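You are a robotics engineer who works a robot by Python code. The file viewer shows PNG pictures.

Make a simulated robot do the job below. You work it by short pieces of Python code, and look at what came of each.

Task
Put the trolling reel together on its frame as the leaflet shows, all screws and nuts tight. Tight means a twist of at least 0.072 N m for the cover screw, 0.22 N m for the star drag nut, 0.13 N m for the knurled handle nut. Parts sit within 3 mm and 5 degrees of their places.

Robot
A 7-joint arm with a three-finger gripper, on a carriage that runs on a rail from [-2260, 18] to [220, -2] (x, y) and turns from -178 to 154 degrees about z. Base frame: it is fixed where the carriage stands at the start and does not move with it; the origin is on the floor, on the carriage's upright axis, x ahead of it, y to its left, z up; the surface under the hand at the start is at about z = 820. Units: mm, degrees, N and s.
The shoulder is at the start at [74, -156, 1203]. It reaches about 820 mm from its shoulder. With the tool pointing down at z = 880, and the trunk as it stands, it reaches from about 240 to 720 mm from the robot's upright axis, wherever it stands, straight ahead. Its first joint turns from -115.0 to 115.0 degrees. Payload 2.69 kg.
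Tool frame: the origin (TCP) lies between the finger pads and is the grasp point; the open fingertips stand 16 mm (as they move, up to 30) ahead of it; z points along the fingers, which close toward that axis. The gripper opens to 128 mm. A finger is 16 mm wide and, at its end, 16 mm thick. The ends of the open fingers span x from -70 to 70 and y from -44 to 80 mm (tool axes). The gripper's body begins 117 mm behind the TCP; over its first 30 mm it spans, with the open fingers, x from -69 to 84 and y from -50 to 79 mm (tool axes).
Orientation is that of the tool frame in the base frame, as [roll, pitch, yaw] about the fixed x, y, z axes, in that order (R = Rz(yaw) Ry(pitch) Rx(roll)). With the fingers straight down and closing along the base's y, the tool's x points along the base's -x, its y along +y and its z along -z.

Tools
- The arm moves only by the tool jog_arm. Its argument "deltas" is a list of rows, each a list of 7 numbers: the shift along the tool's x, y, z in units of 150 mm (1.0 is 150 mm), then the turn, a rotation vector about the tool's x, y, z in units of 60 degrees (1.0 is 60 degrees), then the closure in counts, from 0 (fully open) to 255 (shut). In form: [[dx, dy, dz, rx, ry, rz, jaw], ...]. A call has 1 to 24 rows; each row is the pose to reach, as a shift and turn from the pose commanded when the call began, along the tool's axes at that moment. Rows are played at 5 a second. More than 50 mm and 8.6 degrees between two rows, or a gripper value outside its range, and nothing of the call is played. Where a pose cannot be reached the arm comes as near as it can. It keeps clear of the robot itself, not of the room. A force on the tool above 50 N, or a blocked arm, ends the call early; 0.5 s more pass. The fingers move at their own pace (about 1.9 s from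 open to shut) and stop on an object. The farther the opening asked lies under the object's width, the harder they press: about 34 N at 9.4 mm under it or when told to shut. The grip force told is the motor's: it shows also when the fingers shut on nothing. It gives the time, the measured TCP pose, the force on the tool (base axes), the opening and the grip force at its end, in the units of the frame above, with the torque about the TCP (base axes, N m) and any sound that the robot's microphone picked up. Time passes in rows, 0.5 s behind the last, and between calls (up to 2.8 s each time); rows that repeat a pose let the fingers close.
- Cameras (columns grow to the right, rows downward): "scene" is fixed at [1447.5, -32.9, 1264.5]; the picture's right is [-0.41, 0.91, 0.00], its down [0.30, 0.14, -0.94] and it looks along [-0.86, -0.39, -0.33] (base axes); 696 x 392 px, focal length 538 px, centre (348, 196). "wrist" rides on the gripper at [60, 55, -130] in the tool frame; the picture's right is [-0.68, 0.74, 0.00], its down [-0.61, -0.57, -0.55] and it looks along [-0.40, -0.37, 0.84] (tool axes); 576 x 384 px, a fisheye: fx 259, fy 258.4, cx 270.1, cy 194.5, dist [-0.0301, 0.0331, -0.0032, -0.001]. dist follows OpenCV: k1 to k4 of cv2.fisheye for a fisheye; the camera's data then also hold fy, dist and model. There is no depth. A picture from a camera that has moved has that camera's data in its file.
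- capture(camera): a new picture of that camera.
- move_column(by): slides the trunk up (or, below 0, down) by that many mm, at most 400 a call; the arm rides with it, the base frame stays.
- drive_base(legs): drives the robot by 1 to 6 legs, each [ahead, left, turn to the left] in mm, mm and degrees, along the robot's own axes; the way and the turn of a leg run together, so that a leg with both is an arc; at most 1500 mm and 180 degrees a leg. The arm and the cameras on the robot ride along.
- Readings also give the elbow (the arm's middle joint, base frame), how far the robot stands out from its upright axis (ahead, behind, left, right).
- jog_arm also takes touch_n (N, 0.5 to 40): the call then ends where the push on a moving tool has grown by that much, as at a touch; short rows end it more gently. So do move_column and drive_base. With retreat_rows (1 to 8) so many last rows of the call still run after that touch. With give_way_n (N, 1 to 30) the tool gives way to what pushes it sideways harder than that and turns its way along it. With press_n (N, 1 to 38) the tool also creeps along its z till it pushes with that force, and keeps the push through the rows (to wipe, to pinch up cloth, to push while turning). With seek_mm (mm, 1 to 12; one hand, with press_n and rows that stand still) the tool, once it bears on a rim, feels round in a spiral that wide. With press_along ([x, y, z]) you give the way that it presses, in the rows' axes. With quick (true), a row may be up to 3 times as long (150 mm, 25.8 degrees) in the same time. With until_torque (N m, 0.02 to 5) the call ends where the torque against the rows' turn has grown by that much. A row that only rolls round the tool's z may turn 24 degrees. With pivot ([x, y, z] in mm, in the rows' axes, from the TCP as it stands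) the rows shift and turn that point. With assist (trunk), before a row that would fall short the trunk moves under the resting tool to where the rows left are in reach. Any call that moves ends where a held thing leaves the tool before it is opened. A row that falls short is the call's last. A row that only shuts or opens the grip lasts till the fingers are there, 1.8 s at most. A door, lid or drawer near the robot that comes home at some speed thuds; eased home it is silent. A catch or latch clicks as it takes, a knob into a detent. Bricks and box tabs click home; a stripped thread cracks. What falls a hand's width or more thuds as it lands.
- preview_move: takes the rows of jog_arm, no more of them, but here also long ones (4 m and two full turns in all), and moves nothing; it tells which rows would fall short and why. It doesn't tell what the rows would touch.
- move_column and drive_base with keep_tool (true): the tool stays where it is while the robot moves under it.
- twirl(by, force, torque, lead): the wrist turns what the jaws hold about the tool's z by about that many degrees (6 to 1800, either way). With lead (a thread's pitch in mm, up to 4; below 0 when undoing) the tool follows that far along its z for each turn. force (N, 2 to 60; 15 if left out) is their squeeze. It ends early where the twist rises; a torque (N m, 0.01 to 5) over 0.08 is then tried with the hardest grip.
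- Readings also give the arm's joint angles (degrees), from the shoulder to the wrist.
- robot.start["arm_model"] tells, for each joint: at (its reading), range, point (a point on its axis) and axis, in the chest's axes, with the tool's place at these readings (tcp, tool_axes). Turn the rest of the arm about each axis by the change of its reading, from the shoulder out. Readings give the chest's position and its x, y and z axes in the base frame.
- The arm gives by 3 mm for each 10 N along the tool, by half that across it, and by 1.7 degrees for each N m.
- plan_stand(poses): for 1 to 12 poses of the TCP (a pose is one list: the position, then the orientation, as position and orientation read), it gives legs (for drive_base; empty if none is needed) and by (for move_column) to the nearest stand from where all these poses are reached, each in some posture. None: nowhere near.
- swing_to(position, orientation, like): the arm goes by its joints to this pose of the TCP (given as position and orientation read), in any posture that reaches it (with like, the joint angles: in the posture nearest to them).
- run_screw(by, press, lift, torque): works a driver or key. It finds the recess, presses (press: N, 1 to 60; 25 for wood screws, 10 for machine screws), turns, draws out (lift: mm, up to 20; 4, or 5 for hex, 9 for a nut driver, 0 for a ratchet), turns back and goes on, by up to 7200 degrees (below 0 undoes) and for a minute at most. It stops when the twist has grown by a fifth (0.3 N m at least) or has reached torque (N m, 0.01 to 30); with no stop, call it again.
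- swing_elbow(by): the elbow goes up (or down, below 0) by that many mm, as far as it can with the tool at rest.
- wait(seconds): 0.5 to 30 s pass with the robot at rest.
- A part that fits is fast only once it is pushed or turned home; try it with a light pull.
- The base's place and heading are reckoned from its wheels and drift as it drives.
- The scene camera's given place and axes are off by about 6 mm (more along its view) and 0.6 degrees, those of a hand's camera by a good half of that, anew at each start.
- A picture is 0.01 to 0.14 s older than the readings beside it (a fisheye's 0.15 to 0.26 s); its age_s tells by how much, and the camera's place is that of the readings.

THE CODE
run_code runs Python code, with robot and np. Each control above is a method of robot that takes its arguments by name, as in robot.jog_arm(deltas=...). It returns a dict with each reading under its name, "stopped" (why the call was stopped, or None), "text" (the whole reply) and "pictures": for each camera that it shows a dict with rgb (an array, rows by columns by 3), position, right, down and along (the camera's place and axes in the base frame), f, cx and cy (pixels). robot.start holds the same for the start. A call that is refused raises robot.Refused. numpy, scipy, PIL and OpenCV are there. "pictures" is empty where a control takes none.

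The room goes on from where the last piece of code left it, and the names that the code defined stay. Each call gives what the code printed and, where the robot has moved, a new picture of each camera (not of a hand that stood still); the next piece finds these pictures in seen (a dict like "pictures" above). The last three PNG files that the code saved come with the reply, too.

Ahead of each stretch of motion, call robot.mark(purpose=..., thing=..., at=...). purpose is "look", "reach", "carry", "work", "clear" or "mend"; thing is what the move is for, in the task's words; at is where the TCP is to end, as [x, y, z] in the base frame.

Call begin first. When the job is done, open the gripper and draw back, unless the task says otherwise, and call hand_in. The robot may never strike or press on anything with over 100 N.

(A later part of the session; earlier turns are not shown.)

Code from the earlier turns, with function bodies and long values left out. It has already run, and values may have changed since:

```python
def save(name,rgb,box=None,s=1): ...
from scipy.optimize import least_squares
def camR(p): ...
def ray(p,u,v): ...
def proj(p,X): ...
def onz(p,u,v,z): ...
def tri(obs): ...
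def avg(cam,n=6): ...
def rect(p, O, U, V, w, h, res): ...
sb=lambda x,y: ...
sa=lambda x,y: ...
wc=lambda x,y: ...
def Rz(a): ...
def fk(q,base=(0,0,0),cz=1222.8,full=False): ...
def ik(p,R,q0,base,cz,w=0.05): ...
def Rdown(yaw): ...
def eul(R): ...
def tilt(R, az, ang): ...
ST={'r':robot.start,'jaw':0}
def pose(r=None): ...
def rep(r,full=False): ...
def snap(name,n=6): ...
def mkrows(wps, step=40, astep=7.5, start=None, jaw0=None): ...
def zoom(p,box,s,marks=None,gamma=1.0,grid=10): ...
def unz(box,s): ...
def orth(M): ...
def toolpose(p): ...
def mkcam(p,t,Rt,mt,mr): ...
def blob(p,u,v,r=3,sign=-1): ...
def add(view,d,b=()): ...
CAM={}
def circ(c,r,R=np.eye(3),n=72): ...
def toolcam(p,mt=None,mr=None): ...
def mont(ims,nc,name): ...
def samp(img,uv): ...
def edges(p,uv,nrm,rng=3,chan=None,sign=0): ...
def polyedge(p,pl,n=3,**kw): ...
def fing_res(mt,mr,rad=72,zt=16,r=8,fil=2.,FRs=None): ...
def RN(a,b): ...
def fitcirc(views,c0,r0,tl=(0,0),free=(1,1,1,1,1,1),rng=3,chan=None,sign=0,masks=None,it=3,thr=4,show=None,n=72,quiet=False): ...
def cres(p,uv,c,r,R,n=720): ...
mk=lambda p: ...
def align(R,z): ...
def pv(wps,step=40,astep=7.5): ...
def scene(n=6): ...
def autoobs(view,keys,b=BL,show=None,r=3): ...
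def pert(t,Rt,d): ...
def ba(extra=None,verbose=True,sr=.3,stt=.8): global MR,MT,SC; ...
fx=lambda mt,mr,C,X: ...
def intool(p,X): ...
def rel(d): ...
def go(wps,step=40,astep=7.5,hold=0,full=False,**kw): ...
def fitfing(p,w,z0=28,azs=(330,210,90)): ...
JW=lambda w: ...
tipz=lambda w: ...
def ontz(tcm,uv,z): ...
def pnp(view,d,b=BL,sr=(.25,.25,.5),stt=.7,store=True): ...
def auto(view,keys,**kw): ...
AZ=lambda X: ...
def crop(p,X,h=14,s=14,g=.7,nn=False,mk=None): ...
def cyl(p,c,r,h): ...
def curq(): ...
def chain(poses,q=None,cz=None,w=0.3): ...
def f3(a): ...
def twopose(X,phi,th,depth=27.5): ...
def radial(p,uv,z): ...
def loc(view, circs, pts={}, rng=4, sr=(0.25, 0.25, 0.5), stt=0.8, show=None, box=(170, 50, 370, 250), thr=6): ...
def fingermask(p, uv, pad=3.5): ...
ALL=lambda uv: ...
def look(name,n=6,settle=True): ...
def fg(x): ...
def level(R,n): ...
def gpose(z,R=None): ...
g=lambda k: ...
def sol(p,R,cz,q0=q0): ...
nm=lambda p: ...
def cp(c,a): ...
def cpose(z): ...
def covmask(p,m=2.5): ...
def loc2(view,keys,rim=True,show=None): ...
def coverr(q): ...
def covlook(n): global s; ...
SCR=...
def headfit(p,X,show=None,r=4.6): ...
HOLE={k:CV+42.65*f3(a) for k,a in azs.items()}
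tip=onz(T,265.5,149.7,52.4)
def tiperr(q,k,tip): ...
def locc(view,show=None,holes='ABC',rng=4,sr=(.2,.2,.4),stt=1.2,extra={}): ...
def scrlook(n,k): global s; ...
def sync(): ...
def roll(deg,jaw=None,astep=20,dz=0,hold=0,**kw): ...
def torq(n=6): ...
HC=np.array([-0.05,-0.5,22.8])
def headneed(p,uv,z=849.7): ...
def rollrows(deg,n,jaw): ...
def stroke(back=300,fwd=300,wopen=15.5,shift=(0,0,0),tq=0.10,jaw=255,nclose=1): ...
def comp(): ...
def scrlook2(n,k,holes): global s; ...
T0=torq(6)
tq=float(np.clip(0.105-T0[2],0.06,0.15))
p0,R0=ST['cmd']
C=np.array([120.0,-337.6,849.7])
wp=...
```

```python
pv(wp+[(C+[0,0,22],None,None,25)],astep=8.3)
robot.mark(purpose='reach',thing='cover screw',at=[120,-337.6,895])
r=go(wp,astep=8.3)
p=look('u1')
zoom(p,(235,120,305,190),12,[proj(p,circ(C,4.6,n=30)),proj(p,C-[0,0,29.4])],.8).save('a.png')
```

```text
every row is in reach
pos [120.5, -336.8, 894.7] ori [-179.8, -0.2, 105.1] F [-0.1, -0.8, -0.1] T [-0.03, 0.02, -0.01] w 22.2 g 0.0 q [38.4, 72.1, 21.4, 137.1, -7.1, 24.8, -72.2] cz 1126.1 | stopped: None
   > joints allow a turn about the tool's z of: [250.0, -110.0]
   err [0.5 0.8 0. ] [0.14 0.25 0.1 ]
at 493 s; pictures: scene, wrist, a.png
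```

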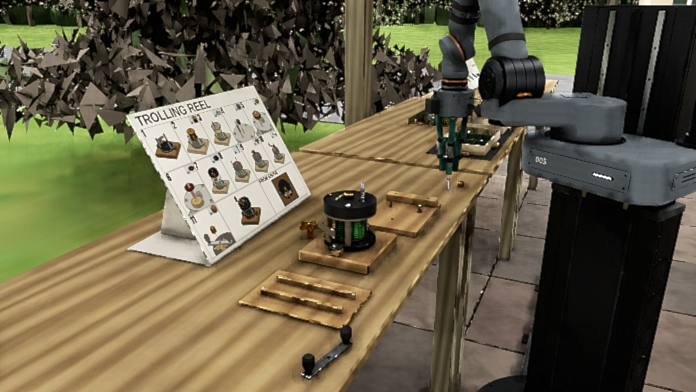

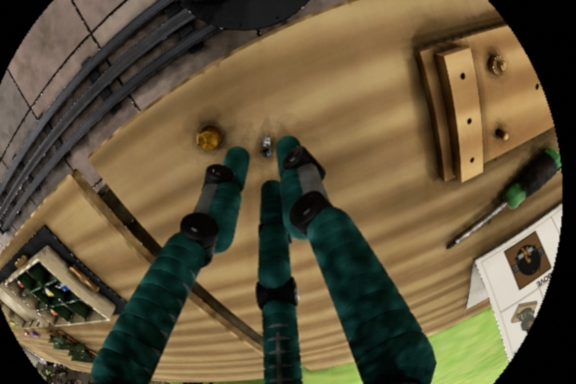

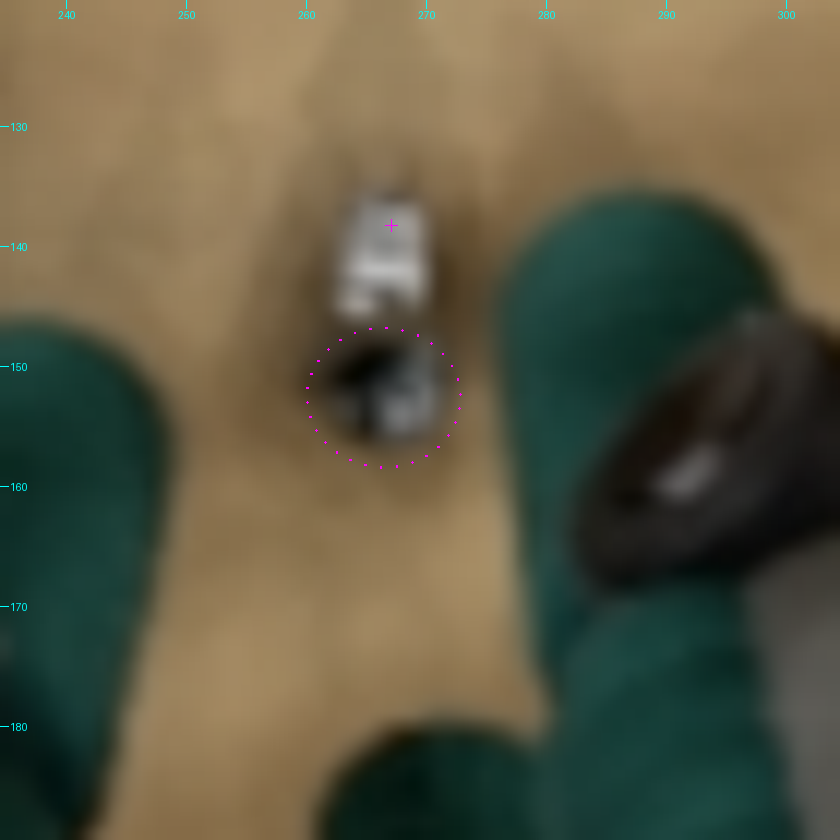

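```python
d=headneed(p,(266.2,152.2))
p0,R0=ST['cmd']
robot.mark(purpose='reach',thing='cover screw',at=[120,-337.6,873])
r=go([(p0+[d[0],d[1],-9],None,JW(21),9),(p0+d+[0,0,1],None,JW(18),6)])
p=look('u2')
zoom(p,(245,140,290,185),16,[proj(p,circ(p['t']+p['Rtool']@HC,4.6,n=30)),proj(p,C)],.5,grid=5).save('a.png')
zoom(p,(170,110,240,180),11,[proj(p,SCR['N'])],.7,grid=5).save('b.png')
```

```text
head [ 120.   -337.16  849.7 ] need [  0.47   0.38 -23.31]
pos [121.9, -336.8, 871.9] ori [-179.9, -0.3, 104.9] F [-0.4, -0.3, 0.1] T [-0.02, 0.02, 0.01] w 18.0 g 0.1 q [37.2, 73.4, 26.3, 137.8, -5.9, 18.3, -70.0] cz 1126.1 | stopped: None
   > joints allow a turn about the tool's z of: [240.0, -110.0]
   err [ 1.4  0.4 -0.5] [ 0.26  0.17 -0.1 ]
at 495 s; pictures: scene, wrist, a.png, b.png
```

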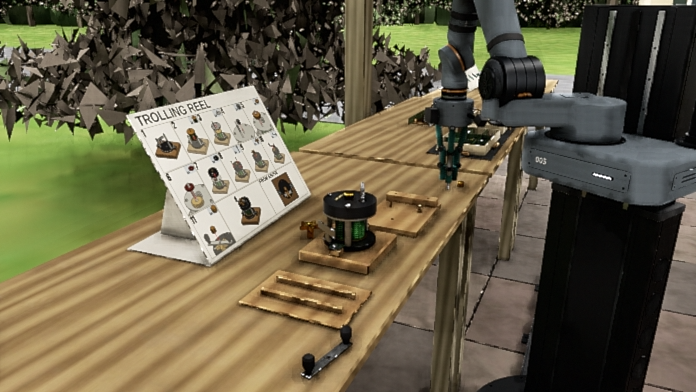

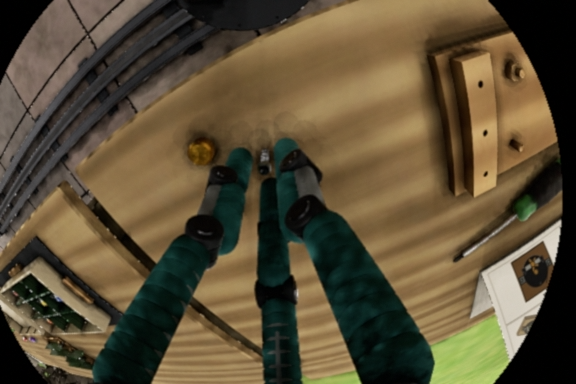

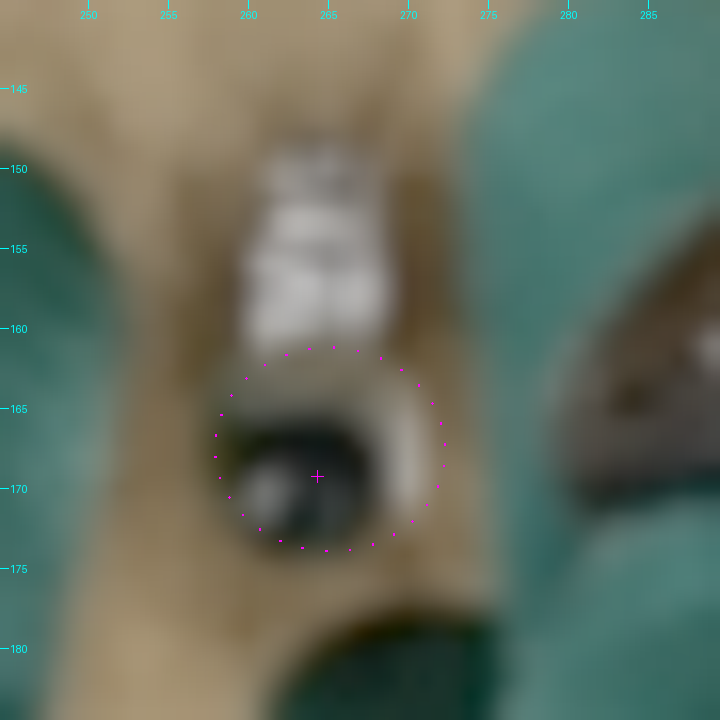

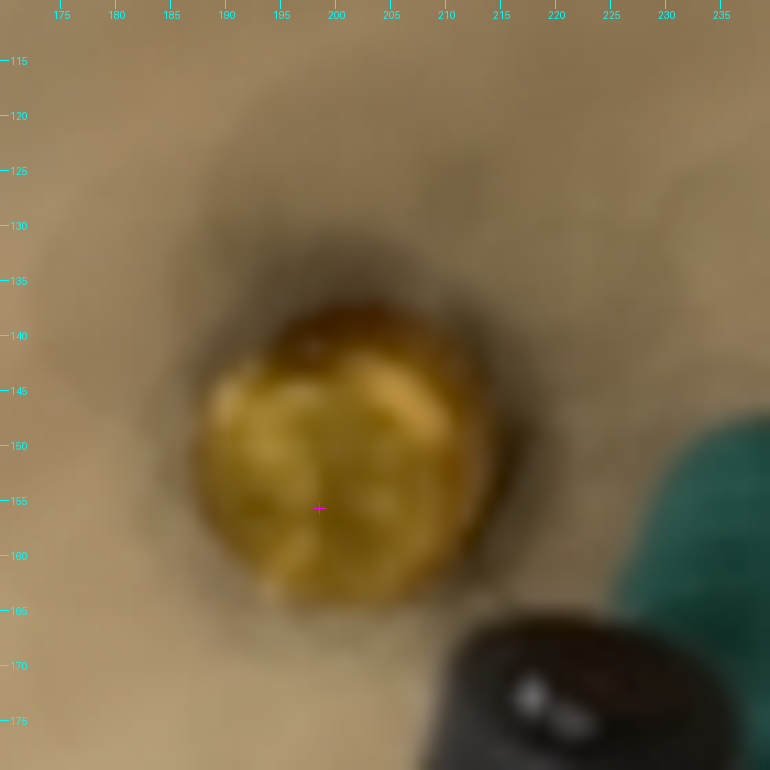

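```python
d=headneed(p,(264.3,168.7))
p0,R0=ST['cmd']
r=go([(p0+d*[.7,.7,1],None,JW(14.8)),(None,None,JW(1.5))],hold=2)
p=look('u3');print(ST['r']['mean force'],ST['r']['gripper_width'],ST['r']['grasp_force'])
zoom(p,(245,140,290,185),16,[proj(p,p['t']+p['Rtool']@tip)],.5,grid=5).save('a.png')
```

```text
head [ 120.17 -337.22  849.7 ] need [-0.97 -0.65 -0.53]
pos [121.0, -338.2, 872.0] ori [-179.8, -0.3, 105.0] F [-0.5, -0.1, 0.3] T [0.02, -0.03, 0.0] w 8.8 g 34.0 q [37.3, 73.3, 26.5, 137.6, -5.9, 18.2, -70.0] cz 1126.1 | stopped: None
   > mean force: [-0.24, 0.0, 0.16]
   > joints allow a turn about the tool's z of: [240.0, -110.0]
   err [ 1.2 -0.5  0.1] [0.24 0.27 0.  ]
[-0.09, 0.07, 0.05] 8.8 33.5
at 496 s; pictures: scene, wrist, a.png
```

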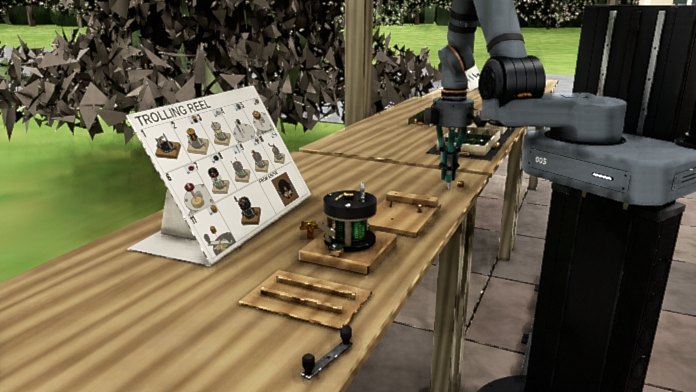

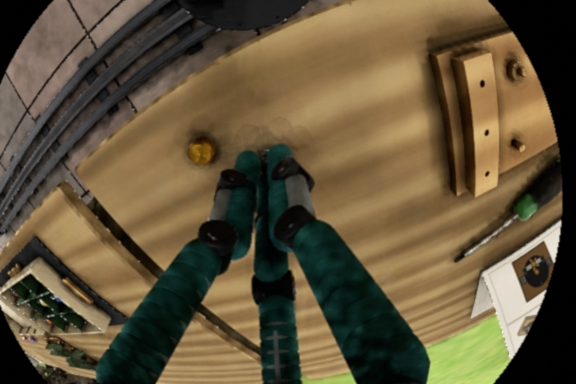

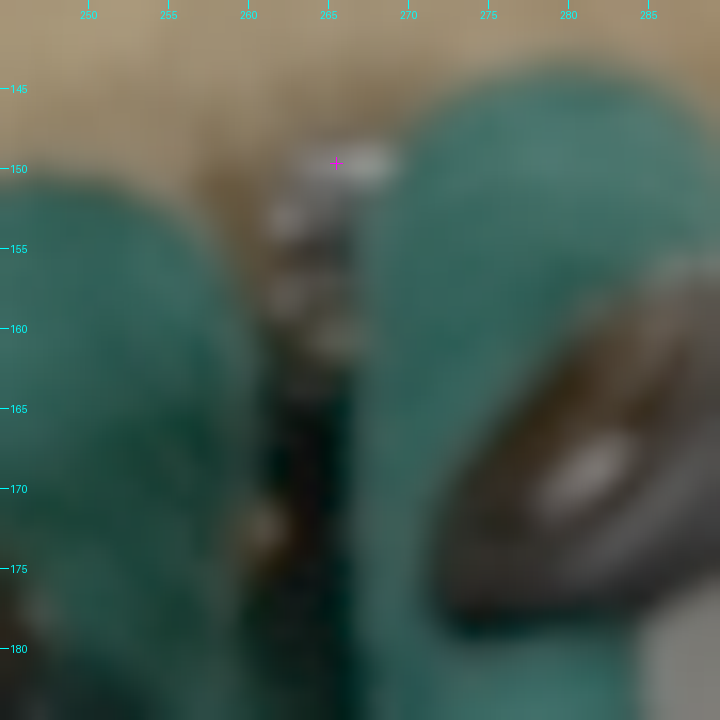

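```python
robot.mark(purpose='carry',thing='cover screw',at=[537.4,-400,960])
p0,R0=ST['cmd'];Hh=HOLE['A']+[0,-.3,0];Rs=Rdown(262)
end=Hh+[0,0,58]-Rs@[tip[0],tip[1],0]-[1.0,-.5,0]
wp=[(p0+[0,0,15],None,None,15),([160,-352,935],Rdown(121),None),([300,-378,985],Rdown(178),None,45),([480,-397,1003],Rdown(243),None,45),(end+[-8,1,6],Rdown(259),None,30),(end,Rs,None,6)]
t=robot.preview_move(deltas=mkrows(wp,40,8.3,start=ST['cmd']))['text'];print(t)
assert 'every row' in t
r=go(wp,astep=8.3)
q,d=scrlook2('u4','A','')
```

```text
every row is in reach
pos [535.4, -400.4, 987.4] ori [180.0, 0.4, -98.0] F [0.4, -0.1, -0.4] T [0.02, 0.02, -0.03] w 8.8 g 33.9 q [8.3, 21.9, 15.1, 116.2, -15.0, 57.2, -158.7] cz 1127.1 | stopped: None
   > joints allow a turn about the tool's z of: [350.0, -20.0]
   err [-0.3 -1.   0. ] [ 0.4  -0.06  0.  ]
F [0.04, 0.22, 0.08] w 8.8
loc u4 true [ 536.53 -400.42  988.56] [-179.97    0.35  -98.07] bias [ 1.15 -0.09  0.57] [-0.01 -0.11  0.01] edges 66 0.1 {}
tip [ 537.36 -400.16  936.17] need [ 0.06  0.47 -6.77]
at 502 s; pictures: scene, wrist, a.png
```

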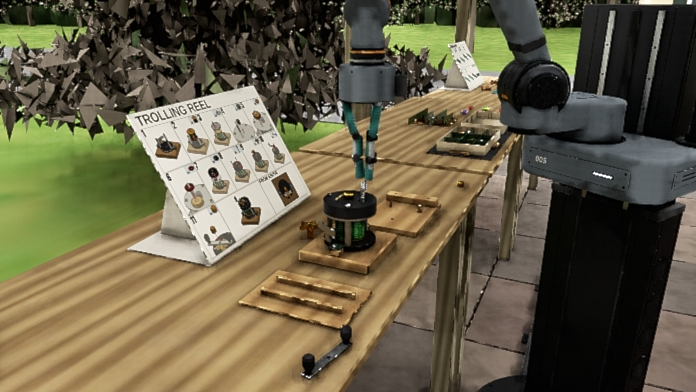

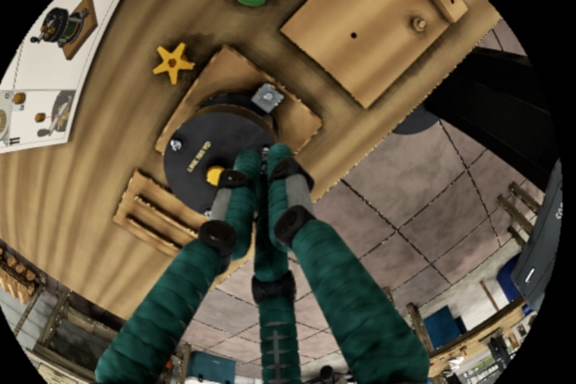

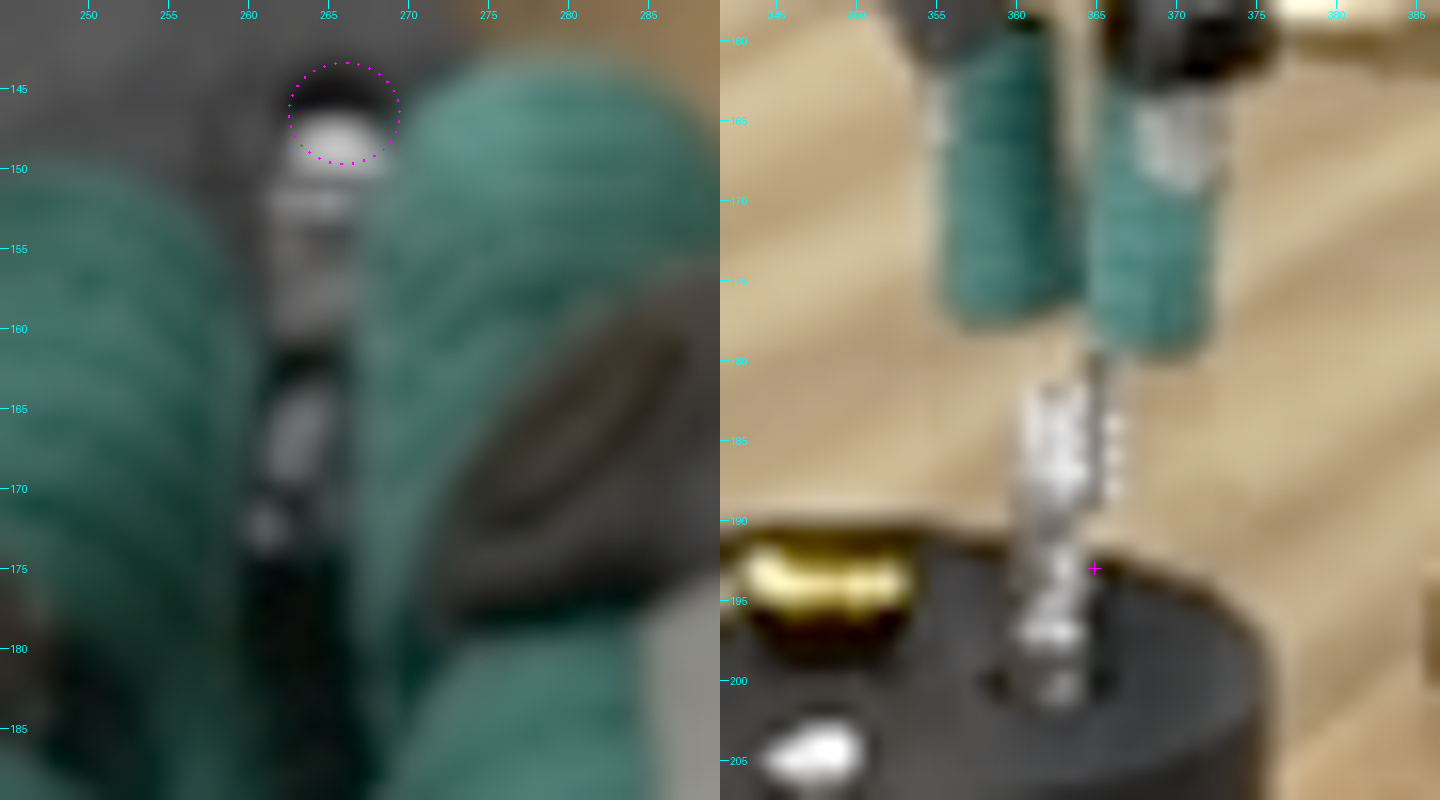

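```python
p0,R0=ST['cmd'];d=np.array([.25,.4,0])
r=go([(p0+d+[0,0,-4.5],None,None,2.3),(p0+d+[0,0,-9.5],None,None,1.25),(p0+d+[0,0,-24.5],None,None,3),(p0+d+[0,0,-30.5],None,None,1.5)],touch_n=2.5)
q,d=scrlook2('u5','A','')
```

```text
pos [537.2, -399.8, 958.6] ori [-179.9, 0.4, -98.1] F [2.9, 0.7, 1.2] T [-0.02, 0.01, -0.04] w 8.8 g 34.0 q [7.7, 22.6, 18.8, 119.2, -12.5, 49.2, -156.5] cz 1127.1 | stopped: stopped in row 15: the force on the tool changed by as much as was asked; the commanded pose now lies on the row's line, as far along as the tool got
   > joints allow a turn about the tool's z of: [340.0, -20.0]
   > stopped in row 15: the force on the tool changed by as much as was asked; the commanded pose now lies on the row's line, as far along as the tool got
   err [ 1.3 -0.8  0. ] [ 0.38 -0.16 -0.1 ]
F [2.07, 0.75, 0.8] w 8.8
loc u5 true [ 537.19 -400.07  958.96] [-179.9     0.34  -98.18] bias [-0.19 -0.19  0.27] [-0.03  0.01 -0.01] edges 62 0.08 {}
tip [ 538.08 -399.83  906.56] need [-0.67  0.14 22.84]
at 506 s; pictures: scene, wrist, a.png
```

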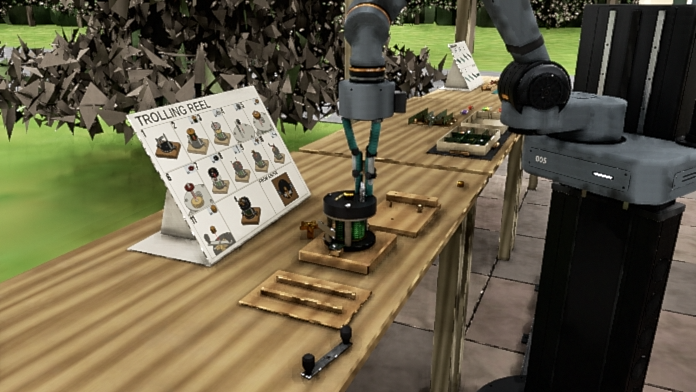

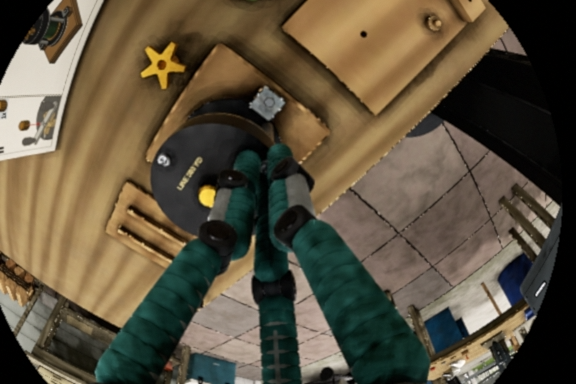

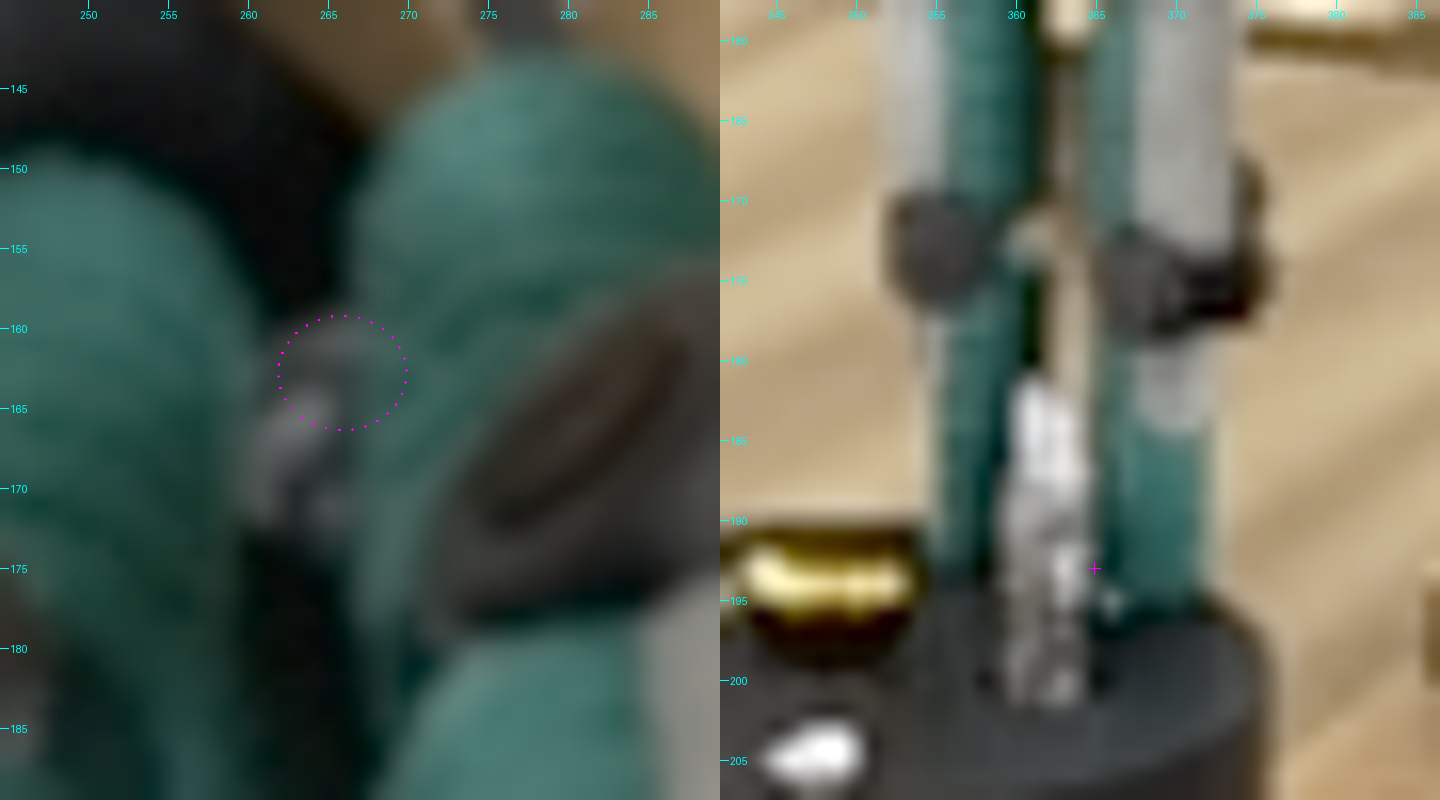

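```python
robot.mark(purpose='work',thing='cover screw',at=[537.5,-400,958.5])
r=go(rollrows(300,14,255),astep=24,until_torque=0.10)
for i in range(5):
    if r['stopped']: break
    r=stroke(shift=comp()+[0,0,0.3*(i==0)])
q,d=scrlook2('u6','A','')
```

```text
pos [537.2, -399.7, 958.1] ori [-179.9, 0.0, -38.0] F [-0.8, 0.0, -6.0] T [-0.04, 0.01, 0.02] w 8.8 g 33.2 q [-24.6, 65.4, 28.3, 102.4, -15.2, 57.6, 130.7] cz 1127.1 | stopped: None
   > joints allow a turn about the tool's z of: [40.0, -320.0]
   err [ 1.3 -0.7 -0.5] [ 0.08 -0.06  0.  ]
pos [536.5, -400.1, 959.9] ori [-179.8, 0.0, -98.2] F [3.0, -0.8, 0.4] T [0.01, -0.11, 0.0] w 8.8 g 34.4 q [12.3, 15.8, 17.5, 120.8, -12.4, 48.3, -153.9] cz 1125.9 | stopped: None
   > joints allow a turn about the tool's z of: [340.0, -20.0]
   err [ 0.7 -1.1  1. ] [-0.03 -0.2  -0.2 ]
pos [536.6, -399.3, 958.6] ori [-179.9, 0.0, -38.4] F [3.3, -1.6, -0.3] T [0.03, -0.09, -0.01] w 8.8 g 33.4 q [-22.1, 62.6, 27.2, 104.1, -15.0, 57.0, 131.3] cz 1125.9 | stopped: None
   > joints allow a turn about the tool's z of: [40.0, -320.0]
   err [ 0.8 -0.3 -0.3] [ 0.08 -0.06 -0.4 ]
pos [537.7, -399.9, 958.6] ori [-179.9, 0.1, -98.2] F [1.5, -0.8, -0.4] T [-0.03, -0.05, -0.01] w 8.8 g 31.7 q [13.2, 14.3, 17.7, 120.9, -12.4, 48.0, -153.1] cz 1127.7 | stopped: None
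   > joints allow a turn about the tool's z of: [340.0, -20.0]
   err [ 1.5 -0.7 -0.3] [ 0.08 -0.11 -0.2 ]
pos [537.8, -400.0, 959.0] ori [-179.9, -0.1, -38.1] F [0.2, 1.2, 1.2] T [0.08, -0.03, 0.01] w 8.2 g 33.8 q [-23.0, 63.5, 27.7, 103.4, -15.1, 57.2, 131.1] cz 1126.8 | stopped: None
   > joints allow a turn about the tool's z of: [40.0, -320.0]
   err [ 1.6 -0.8  0.1] [ 0.02 -0.14 -0.1 ]
pos [536.4, -399.6, 959.1] ori [-180.0, -0.1, -97.8] F [3.0, -1.3, 0.2] T [0.0, -0.08, 0.0] w 8.2 g 33.6 q [11.0, 17.5, 17.6, 120.4, -12.8, 48.7, -154.5] cz 1126.9 | stopped: None
   > joints allow a turn about the tool's z of: [340.0, -20.0]
   err [ 0.2 -0.5  0.2] [-0.1   0.01  0.2 ]
pos [537.1, -399.3, 960.3] ori [180.0, -0.3, -38.4] F [2.2, -2.1, 0.1] T [-0.06, -0.1, 0.02] w 8.2 g 34.3 q [-22.9, 63.5, 27.2, 103.9, -14.8, 56.8, 131.3] cz 1126.9 | stopped: None
   > joints allow a turn about the tool's z of: [40.0, -320.0]
   err [ 0.9 -0.2  1.4] [-0.19 -0.24 -0.4 ]
pos [537.5, -399.6, 959.2] ori [179.7, 0.2, -97.9] F [-0.3, 1.7, -0.1] T [0.05, 0.03, 0.05] w 8.2 g 33.3 q [12.0, 15.8, 18.2, 120.1, -13.0, 49.0, -153.8] cz 1127.2 | stopped: None
   > joints allow a turn about the tool's z of: [340.0, -20.0]
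   err [ 1.  -0.3  0.3] [0.24 0.27 0.1 ]
pos [536.1, -399.4, 957.8] ori [179.8, -0.1, -11.2] F [0.2, 0.0, -0.1] T [0.04, -0.01, -0.07] w 8.2 g 33.7 q [-21.5, 61.6, 26.9, 104.9, -14.9, 56.0, 105.0] cz 1126.8 | stopped: stopped in row 14: the torque grew by the amount asked; the commanded pose is now the measured one
   > joints allow a turn about the tool's z of: [70.0, -300.0]
   > stopped in row 14: the torque grew by the amount asked; the commanded pose is now the measured one
   err [0. 0. 0.] [0. 0. 0.]
F [0.36, 0.13, 0.39] w 8.2
loc u6 true [ 538.08 -399.92  959.14] [179.75  -0.24 -11.2 ] bias [ 1.64 -1.07  0.66] [-0.07 -0.1  -0.02] edges 92 0.09 {}
tip [ 538.35 -399.44  906.74] need [-0.93 -0.25 22.66]
at 541 s; pictures: scene, wrist, a.png
```

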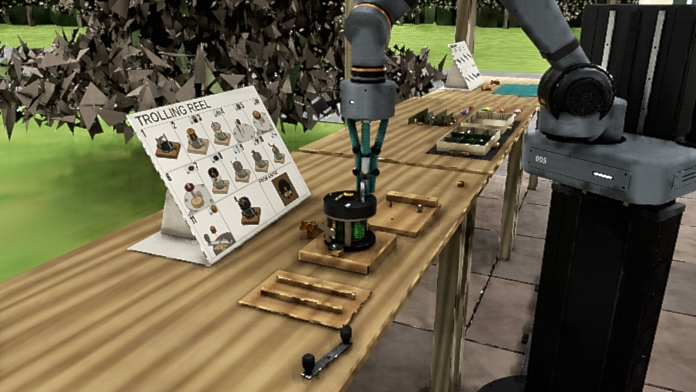

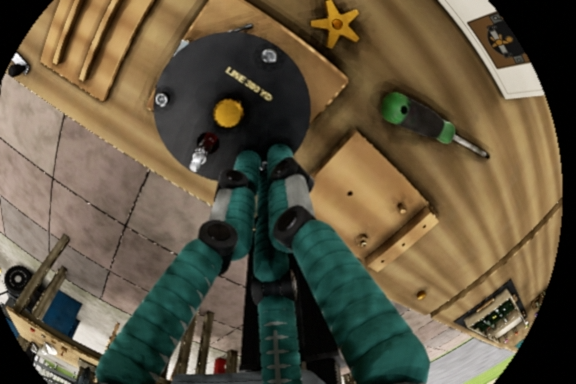

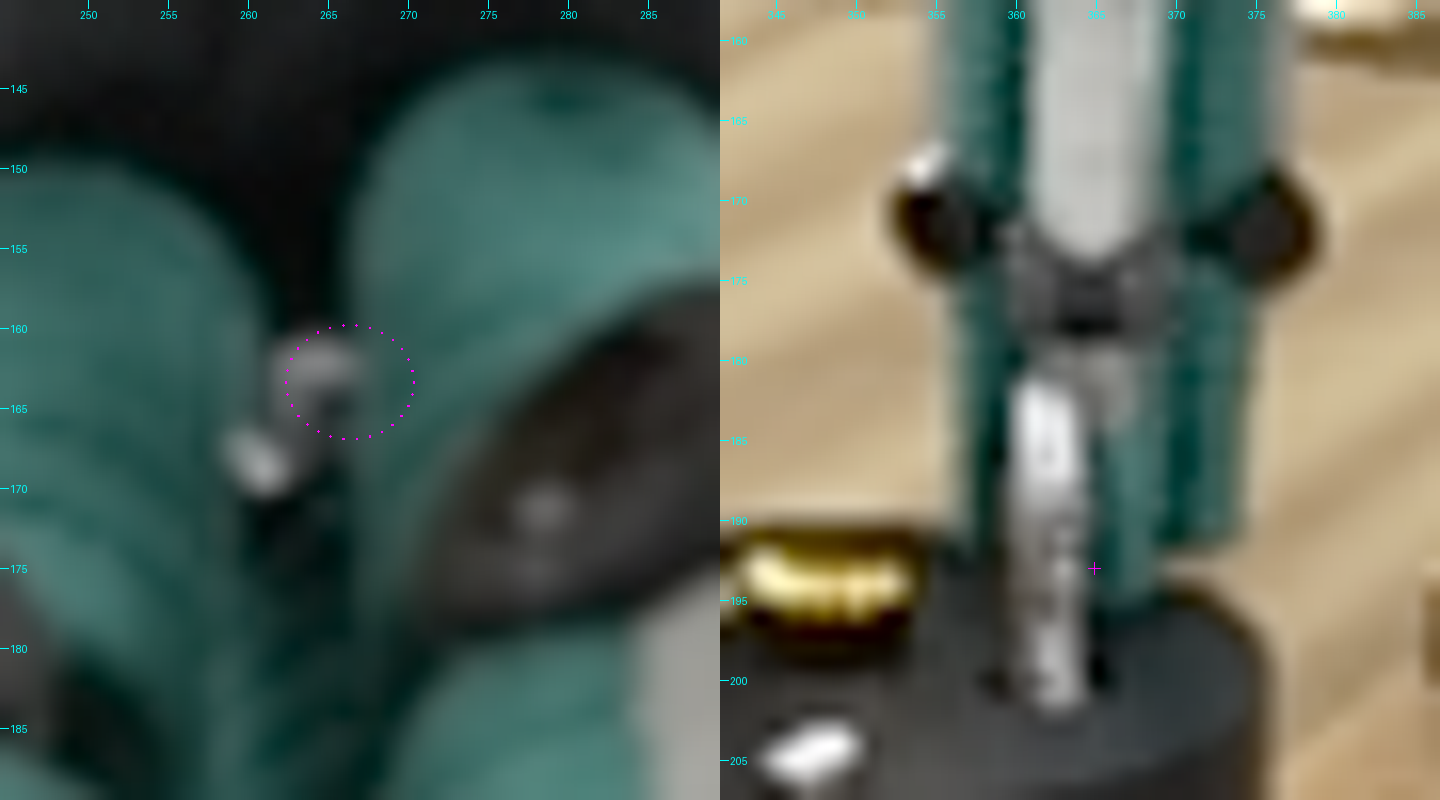

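```python
T0=torq(6)
tq=float(np.clip(0.10-T0[2],0.06,0.17));print(tq)
r=go(rollrows(60,20,255),until_torque=tq)
```

```text
T [-0.02  0.01 -0.01] +- [0.01 0.01 0.01] F [ 0.16  0.22 -0.  ] [-0.04, -0.01, 0.0, 0.0, 0.0, 0.01]
0.10666666666666667
pos [536.2, -399.5, 957.9] ori [179.8, 0.1, -16.4] F [-0.5, 0.4, -0.5] T [0.07, 0.04, 0.02] w 8.2 g 34.0 q [-21.9, 62.0, 27.1, 104.4, -15.2, 56.4, 110.2] cz 1126.8 | stopped: stopped in row 3: the torque grew by the amount asked; the commanded pose is now the measured one
   > joints allow a turn about the tool's z of: [60.0, -300.0]
   > stopped in row 3: the torque grew by the amount asked; the commanded pose is now the measured one
   err [0. 0. 0.] [0. 0. 0.]
at 545 s; pictures: scene, wrist
```

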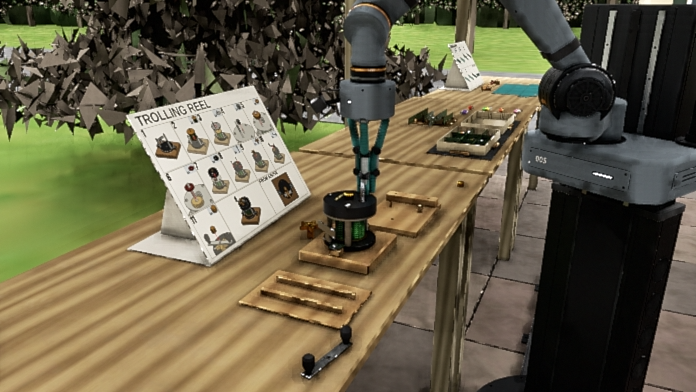

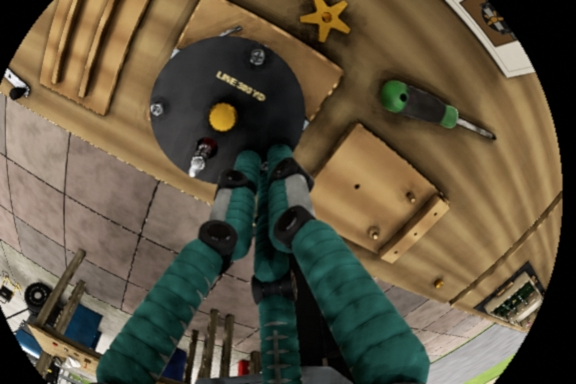

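```python
r=go(rollrows(42,12,255),until_torque=0.14)
# study the star nut meanwhile
ST0=np.array([547.1,-515.7,850])
L=[]
for k in list(CAM.keys()):
    q=CAM[k]
    try: uv=proj(q,ST0)
    except Exception as e: continue
    d=np.linalg.norm(np.array(q['position'])-ST0)
    if 10<uv[0]<566 and 10<uv[1]<374 and 't' in q and not fingermask(q,uv[None])[0]: L.append((round(d),k,uv.round(0).tolist()))
print(sorted(L)[:20])
ims=[]
for d,k,uv in sorted(L)[:5]:
    q=CAM[k];h=int(259*38/d);uv=np.array(uv,int)
    ims.append(zoom(q,(uv[0]-h,uv[1]-h,uv[0]+h,uv[1]+h),450/(2*h),[],.7))
s=scene();uv=proj(s,ST0).astype(int);ims.append(zoom(s,(uv[0]-18,uv[1]-12,uv[0]+18,uv[1]+24),12.5,[proj(s,ST0),proj(s,[547.1,-515.7,820.3])],.7,grid=5))
mont(ims,3,'a.png')
```

```text
pos [536.1, -399.5, 957.9] ori [-180.0, -0.1, -27.9] F [-0.7, -0.5, 0.9] T [-0.01, 0.05, 0.06] w 8.7 g 33.8 q [-22.7, 63.2, 27.5, 103.7, -15.1, 56.9, 121.1] cz 1126.8 | stopped: stopped in row 5: the torque grew by the amount asked; the commanded pose is now the measured one
   > joints allow a turn about the tool's z of: [50.0, -310.0]
   > stopped in row 5: the torque grew by the amount asked; the commanded pose is now the measured one
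   err [0. 0. 0.] [0. 0. 0.]
[(235, 't10', [298.0, 62.0]), (235, 't6', [254.0, 58.0]), (236, 't5', [253.0, 58.0]), (236, 'v37', [165.0, 71.0]), (239, 't8', [324.0, 84.0]), (242, 't7', [325.0, 86.0]), (243, 'u6', [337.0, 25.0]), (245, 'v36', [170.0, 70.0]), (249, 'v35', [171.0, 71.0]), (252, 'v34', [172.0, 70.0]), (253, 't9', [336.0, 126.0]), (253, 'u5', [162.0, 64.0]), (257, 'v8', [169.0, 183.0]), (262, 'v33', [176.0, 66.0]), (263, 't4', [254.0, 57.0]), (267, 's9', [401.0, 93.0]), (270, 'v7', [172.0, 174.0]), (273, 'c11', [210.0, 214.0]), (273, 'c12', [212.0, 215.0]), (274, 'c10', [213.0, 215.0])]
at 547 s; pictures: scene, wrist, a.png
```

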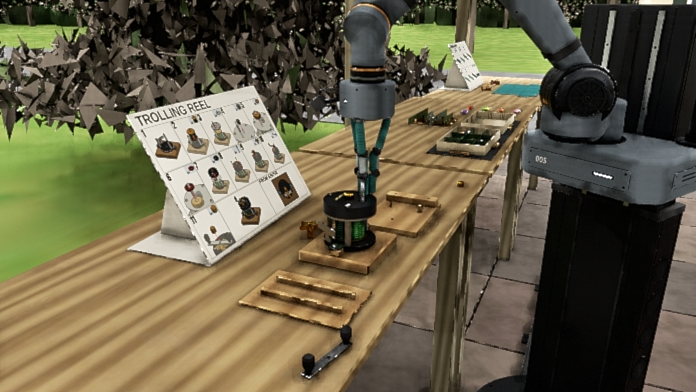

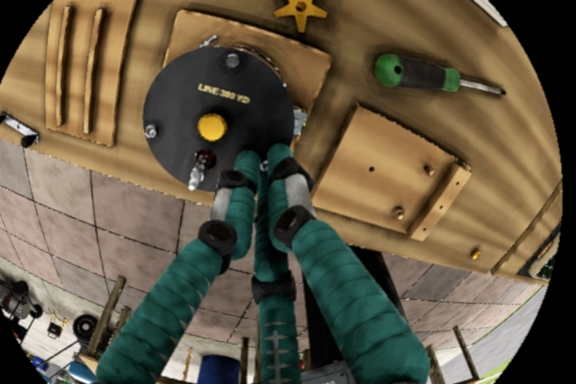

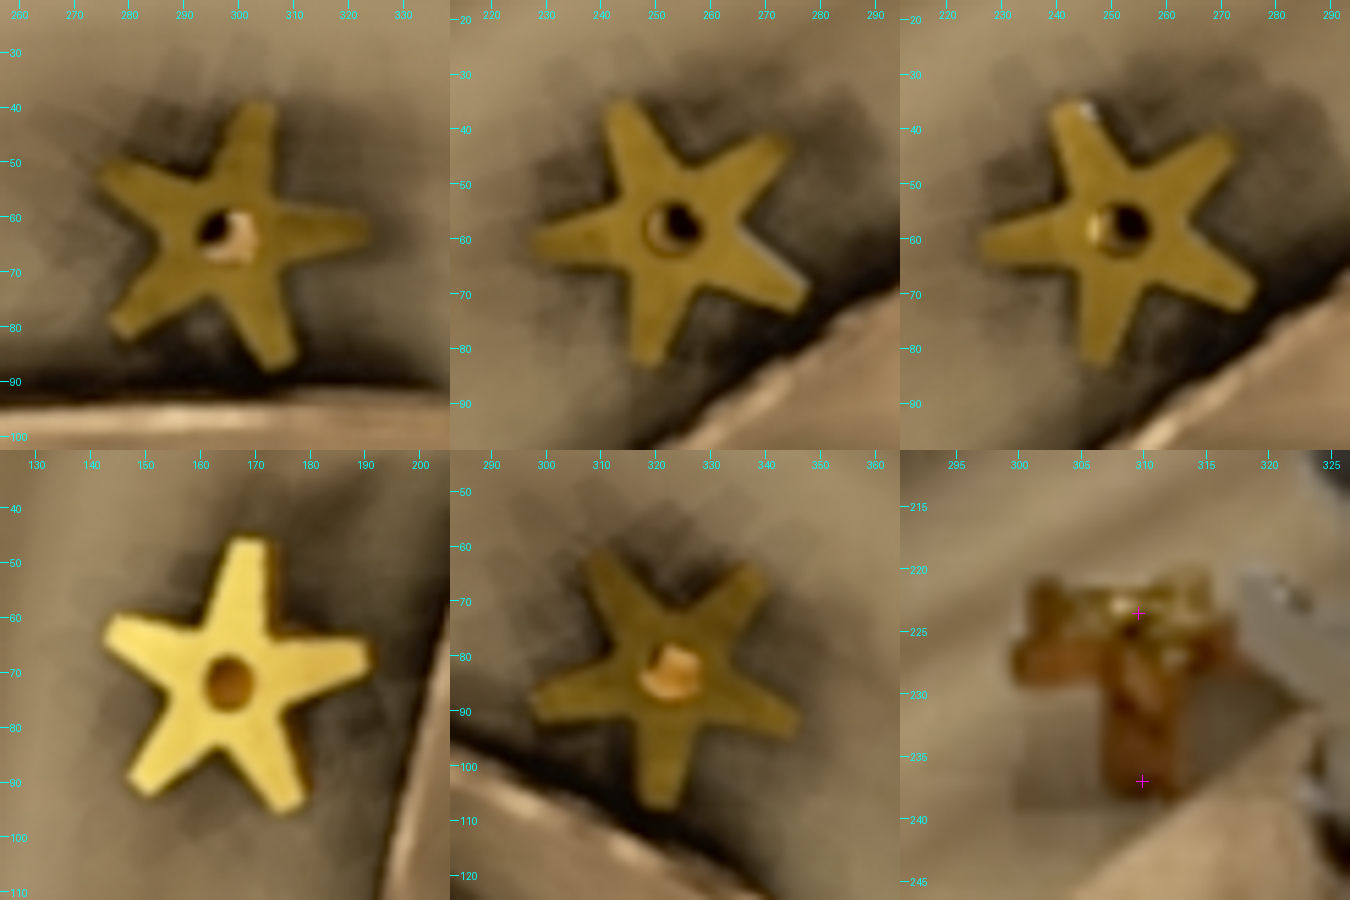

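```python
def starpoly(Rt,wt,Rv,th):
    P=[]
    for k in range(5):
        a=th+72*k;u=f3(a)[:2];v=f3(a+90)[:2]
        P+=[Rt*u-wt*v,Rt*u+wt*v,Rv*f3(a+36)[:2]]
    return np.array(P)
def starpts(x,z):
    P=starpoly(*x[3:6],x[2]);X=[];N=[]
    for i in range(15):
        a,b=P[i],P[(i+1)%15];n=2 if i%3==0 else 6
        for t in (np.linspace(.35,.65,n) if n==2 else np.linspace(.18,.82,n)): X.append([*(a+(b-a)*t+x[:2]),z]);N.append([(b-a)[1],-(b-a)[0],0])
    N=np.array(N);return np.array(X),N/np.linalg.norm(N,axis=1)[:,None]
def fitstar(views,x0,z,free=(1,1,1,1,1,1),zfree=False,rng=3,show=None,quiet=False):
    x=np.r_[x0,z].astype(float);fr=np.array(list(free)+[zfree],bool)
    for it,rg in enumerate((rng,rng,2,1.5)):
        E=[]
        for p in views:
            X,N=starpts(x,x[6]);uv=proj(p,X);nr=proj(p,X+.3*N)-uv;nr/=np.linalg.norm(nr,axis=1)[:,None]
            if it<2: e,m=edges(p,uv,nr,rg,(1,.6,-2.2),-1)
            else: e,m=edges(p,uv,nr,rg,(1,1,-1),-1)
            E.append((p,e,nr,(m>4)&~fingermask(p,e)))
        def f(y):
            w=x.copy();w[fr]=y;X,_=starpts(w,w[6]);return np.concatenate([((proj(p,X)-e)*nr).sum(1)[ok] for p,e,nr,ok in E])
        s_=least_squares(f,x[fr],loss='cauchy',f_scale=.4);x[fr]=s_.x
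    if not quiet: print('star',x.round(2),'n',len(s_.fun),'mad',np.median(abs(s_.fun)).round(2))
    if show:
        ims=[]
        for p in views:
            uv=proj(p,starpts(x,x[6])[0]);m=uv.mean(0).astype(int);h=int(np.ptp(uv,axis=0).max()/2+14)
            ims.append(zoom(p,(m[0]-h,m[1]-h,m[0]+h,m[1]+h),480/(2*h),[uv,proj(p,[x[0],x[1],x[6]])],.7))
        mont(ims,min(3,len(ims)),show)
    return x
for u,v in [(303,39),(324,62.5),(308,87),(278,80),(275.5,51.5)]:
    X=onz(CAM['t10'],u,v,850)-ST0;print(round(np.hypot(*X[:2]),1),round(np.degrees(np.arctan2(X[1],X[0]))%72,1))
X=onz(CAM['t10'],303,39,850)-ST0;th0=np.degrees(np.arctan2(X[1],X[0]))%72
xs=fitstar([CAM[k] for k in ('t6','t5','v37','t9','u5','s9')],[547.1,-515.7,th0,22.5,2.7,9.5],850,zfree=True,show='a.png')
```

```text
21.8 41.8
22.8 35.9
24.5 37.7
24.3 41.0
22.0 44.1
star [ 547.87 -515.93   39.62   23.3     2.42    9.26  849.92] n 420 mad 0.19
at 547 s; pictures: a.png
```

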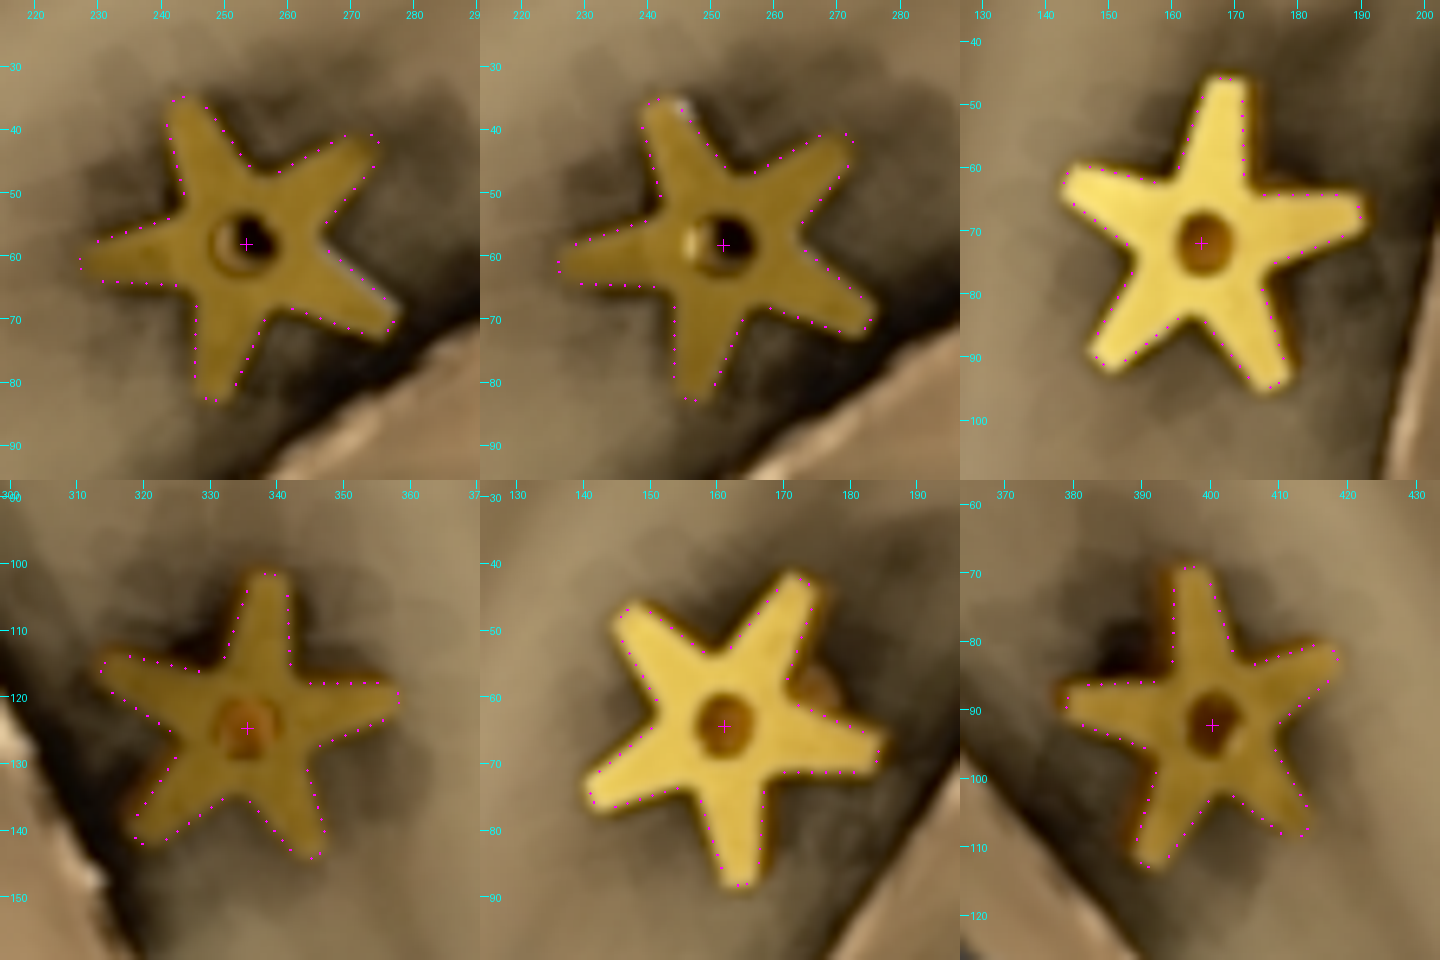

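```python
SP=starpoly(23.3,2.6,9.4,0)
def sdist(P,Q):
    a=P;b=np.roll(P,-1,0);ab=b-a;t=np.clip(((Q[:,None]-a)*ab).sum(2)/(ab*ab).sum(1),0,1)
    return np.linalg.norm(Q[:,None]-(a+t[...,None]*ab),axis=2).min(1)
def rho(x,each=False):
    rs=np.arange(45,12,-.05);o=[]
    for k in range(3):
        Q=x[:2]+rs[:,None]*f3(x[2]+120*k)[:2];d=sdist(SP,Q)-8;i=np.argmax(d<0);o.append(rs[i]+.05*(-d[i])/(d[i-1]-d[i]))
    return np.array(o) if each else max(o)
from scipy.optimize import minimize
res=set()
rg=np.random.default_rng(0)
for i in range(25):
    x0=np.r_[rg.uniform(-7,7,2),rg.uniform(0,24)]
    m=minimize(rho,x0,method='Nelder-Mead',options=dict(xatol=.02,fatol=.005,initial_simplex=x0+np.vstack([np.zeros(3),np.diag([1,1,3])])))
    fp=[m.x[:2]+m.fun*f3(m.x[2]+120*k)[:2] for k in range(3)]
    print(round(m.fun,2),'off',round(np.hypot(*m.x[:2]),1),m.x.round(1),[(round(np.hypot(*f),1),round(np.degrees(np.arctan2(f[1],f[0]))%72)) for f in fp])
print([ (a,rho(np.array([0,0,a]),True).round(1)) for a in (0,6,12)])
```

```text
24.44 off 6.9 [ 6.9  0.1 -0.2] [(np.float64(31.3), 0), (np.float64(21.9), 32), (np.float64(21.7), 40)]
24.45 off 6.9 [-6.   3.3 22.2] [(np.float64(20.8), 37), (np.float64(31.3), 0), (np.float64(22.9), 30)]
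25.38 off 5.0 [ 1.5  4.7 12. ] [(np.float64(28.2), 21), (np.float64(28.2), 51), (np.float64(20.4), 36)]
24.44 off 6.9 [ 6.9 -0.1  0.1] [(np.float64(31.3), 72), (np.float64(21.8), 32), (np.float64(21.9), 40)]
24.47 off 6.9 [-6.2  3.2 21.8] [(np.float64(20.6), 37), (np.float64(31.3), 0), (np.float64(23.1), 29)]
24.44 off 6.9 [-5.6  4.  24. ] [(np.float64(21.8), 40), (np.float64(31.3), 0), (np.float64(21.8), 32)]
25.92 off 5.6 [ 3.4 -4.4 -8.2] [(np.float64(30.2), 56), (np.float64(20.6), 36), (np.float64(27.8), 27)]
24.44 off 6.9 [-5.6  3.9 23.7] [(np.float64(21.7), 39), (np.float64(31.3), 0), (np.float64(22.0), 32)]
24.45 off 6.9 [-5.9  3.5 22.7] [(np.float64(21.1), 38), (np.float64(31.3), 0), (np.float64(22.6), 30)]
24.44 off 6.9 [ 6.9 -0.   0. ] [(np.float64(31.3), 72), (np.float64(21.8), 32), (np.float64(21.8), 40)]
24.44 off 6.9 [ 6.9 -0.   0. ] [(np.float64(31.3), 72), (np.float64(21.8), 32), (np.float64(21.8), 40)]
24.44 off 6.9 [ 6.9  0.  -0. ] [(np.float64(31.3), 0), (np.float64(21.9), 32), (np.float64(21.8), 40)]
25.9 off 6.1 [-1.2  6.  18.6] [(np.float64(27.3), 31), (np.float64(31.0), 60), (np.float64(20.4), 36)]
24.45 off 6.9 [ 6.9  0.9 -2. ] [(np.float64(31.3), 0), (np.float64(23.0), 30), (np.float64(20.7), 37)]
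24.44 off 6.9 [ 6.9  0.  -0. ] [(np.float64(31.3), 0), (np.float64(21.8), 32), (np.float64(21.8), 40)]
24.44 off 6.9 [ 6.9 -0.2  0.4] [(np.float64(31.3), 72), (np.float64(21.6), 33), (np.float64(22.1), 40)]
24.44 off 6.9 [-5.5  4.  24. ] [(np.float64(21.9), 40), (np.float64(31.3), 72), (np.float64(21.8), 32)]
25.55 off 8.1 [-7.4  3.2 20.3] [(np.float64(20.4), 36), (np.float64(33.4), 0), (np.float64(25.0), 26)]
25.91 off 6.0 [ 4.3 -4.2 -5.7] [(np.float64(30.9), 59), (np.float64(20.4), 36), (np.float64(27.4), 31)]
24.44 off 6.9 [ 6.9  0.  -0. ] [(np.float64(31.3), 0), (np.float64(21.8), 32), (np.float64(21.8), 40)]
25.82 off 5.5 [ 2.9 -4.7 -9.1] [(np.float64(29.7), 55), (np.float64(20.4), 36), (np.float64(28.1), 26)]
24.47 off 7.0 [-6.2  3.1 21.4] [(np.float64(20.4), 36), (np.float64(31.3), 0), (np.float64(23.3), 29)]
24.44 off 6.9 [-5.6  4.  23.9] [(np.float64(21.8), 40), (np.float64(31.3), 0), (np.float64(21.9), 32)]
24.46 off 6.9 [-6.1  3.3 22. ] [(np.float64(20.7), 37), (np.float64(31.3), 0), (np.float64(23.0), 30)]
25.43 off 4.9 [ 1.6  4.7 12. ] [(np.float64(28.3), 21), (np.float64(28.2), 51), (np.float64(20.5), 36)]
[(0, array([31.3, 26.1, 26.1])), (6, array([31.4, 29.4, 22.8])), (12, array([31. , 31. , 20.4]))]
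at 547 s; pictures: none, as the robot has not moved
```

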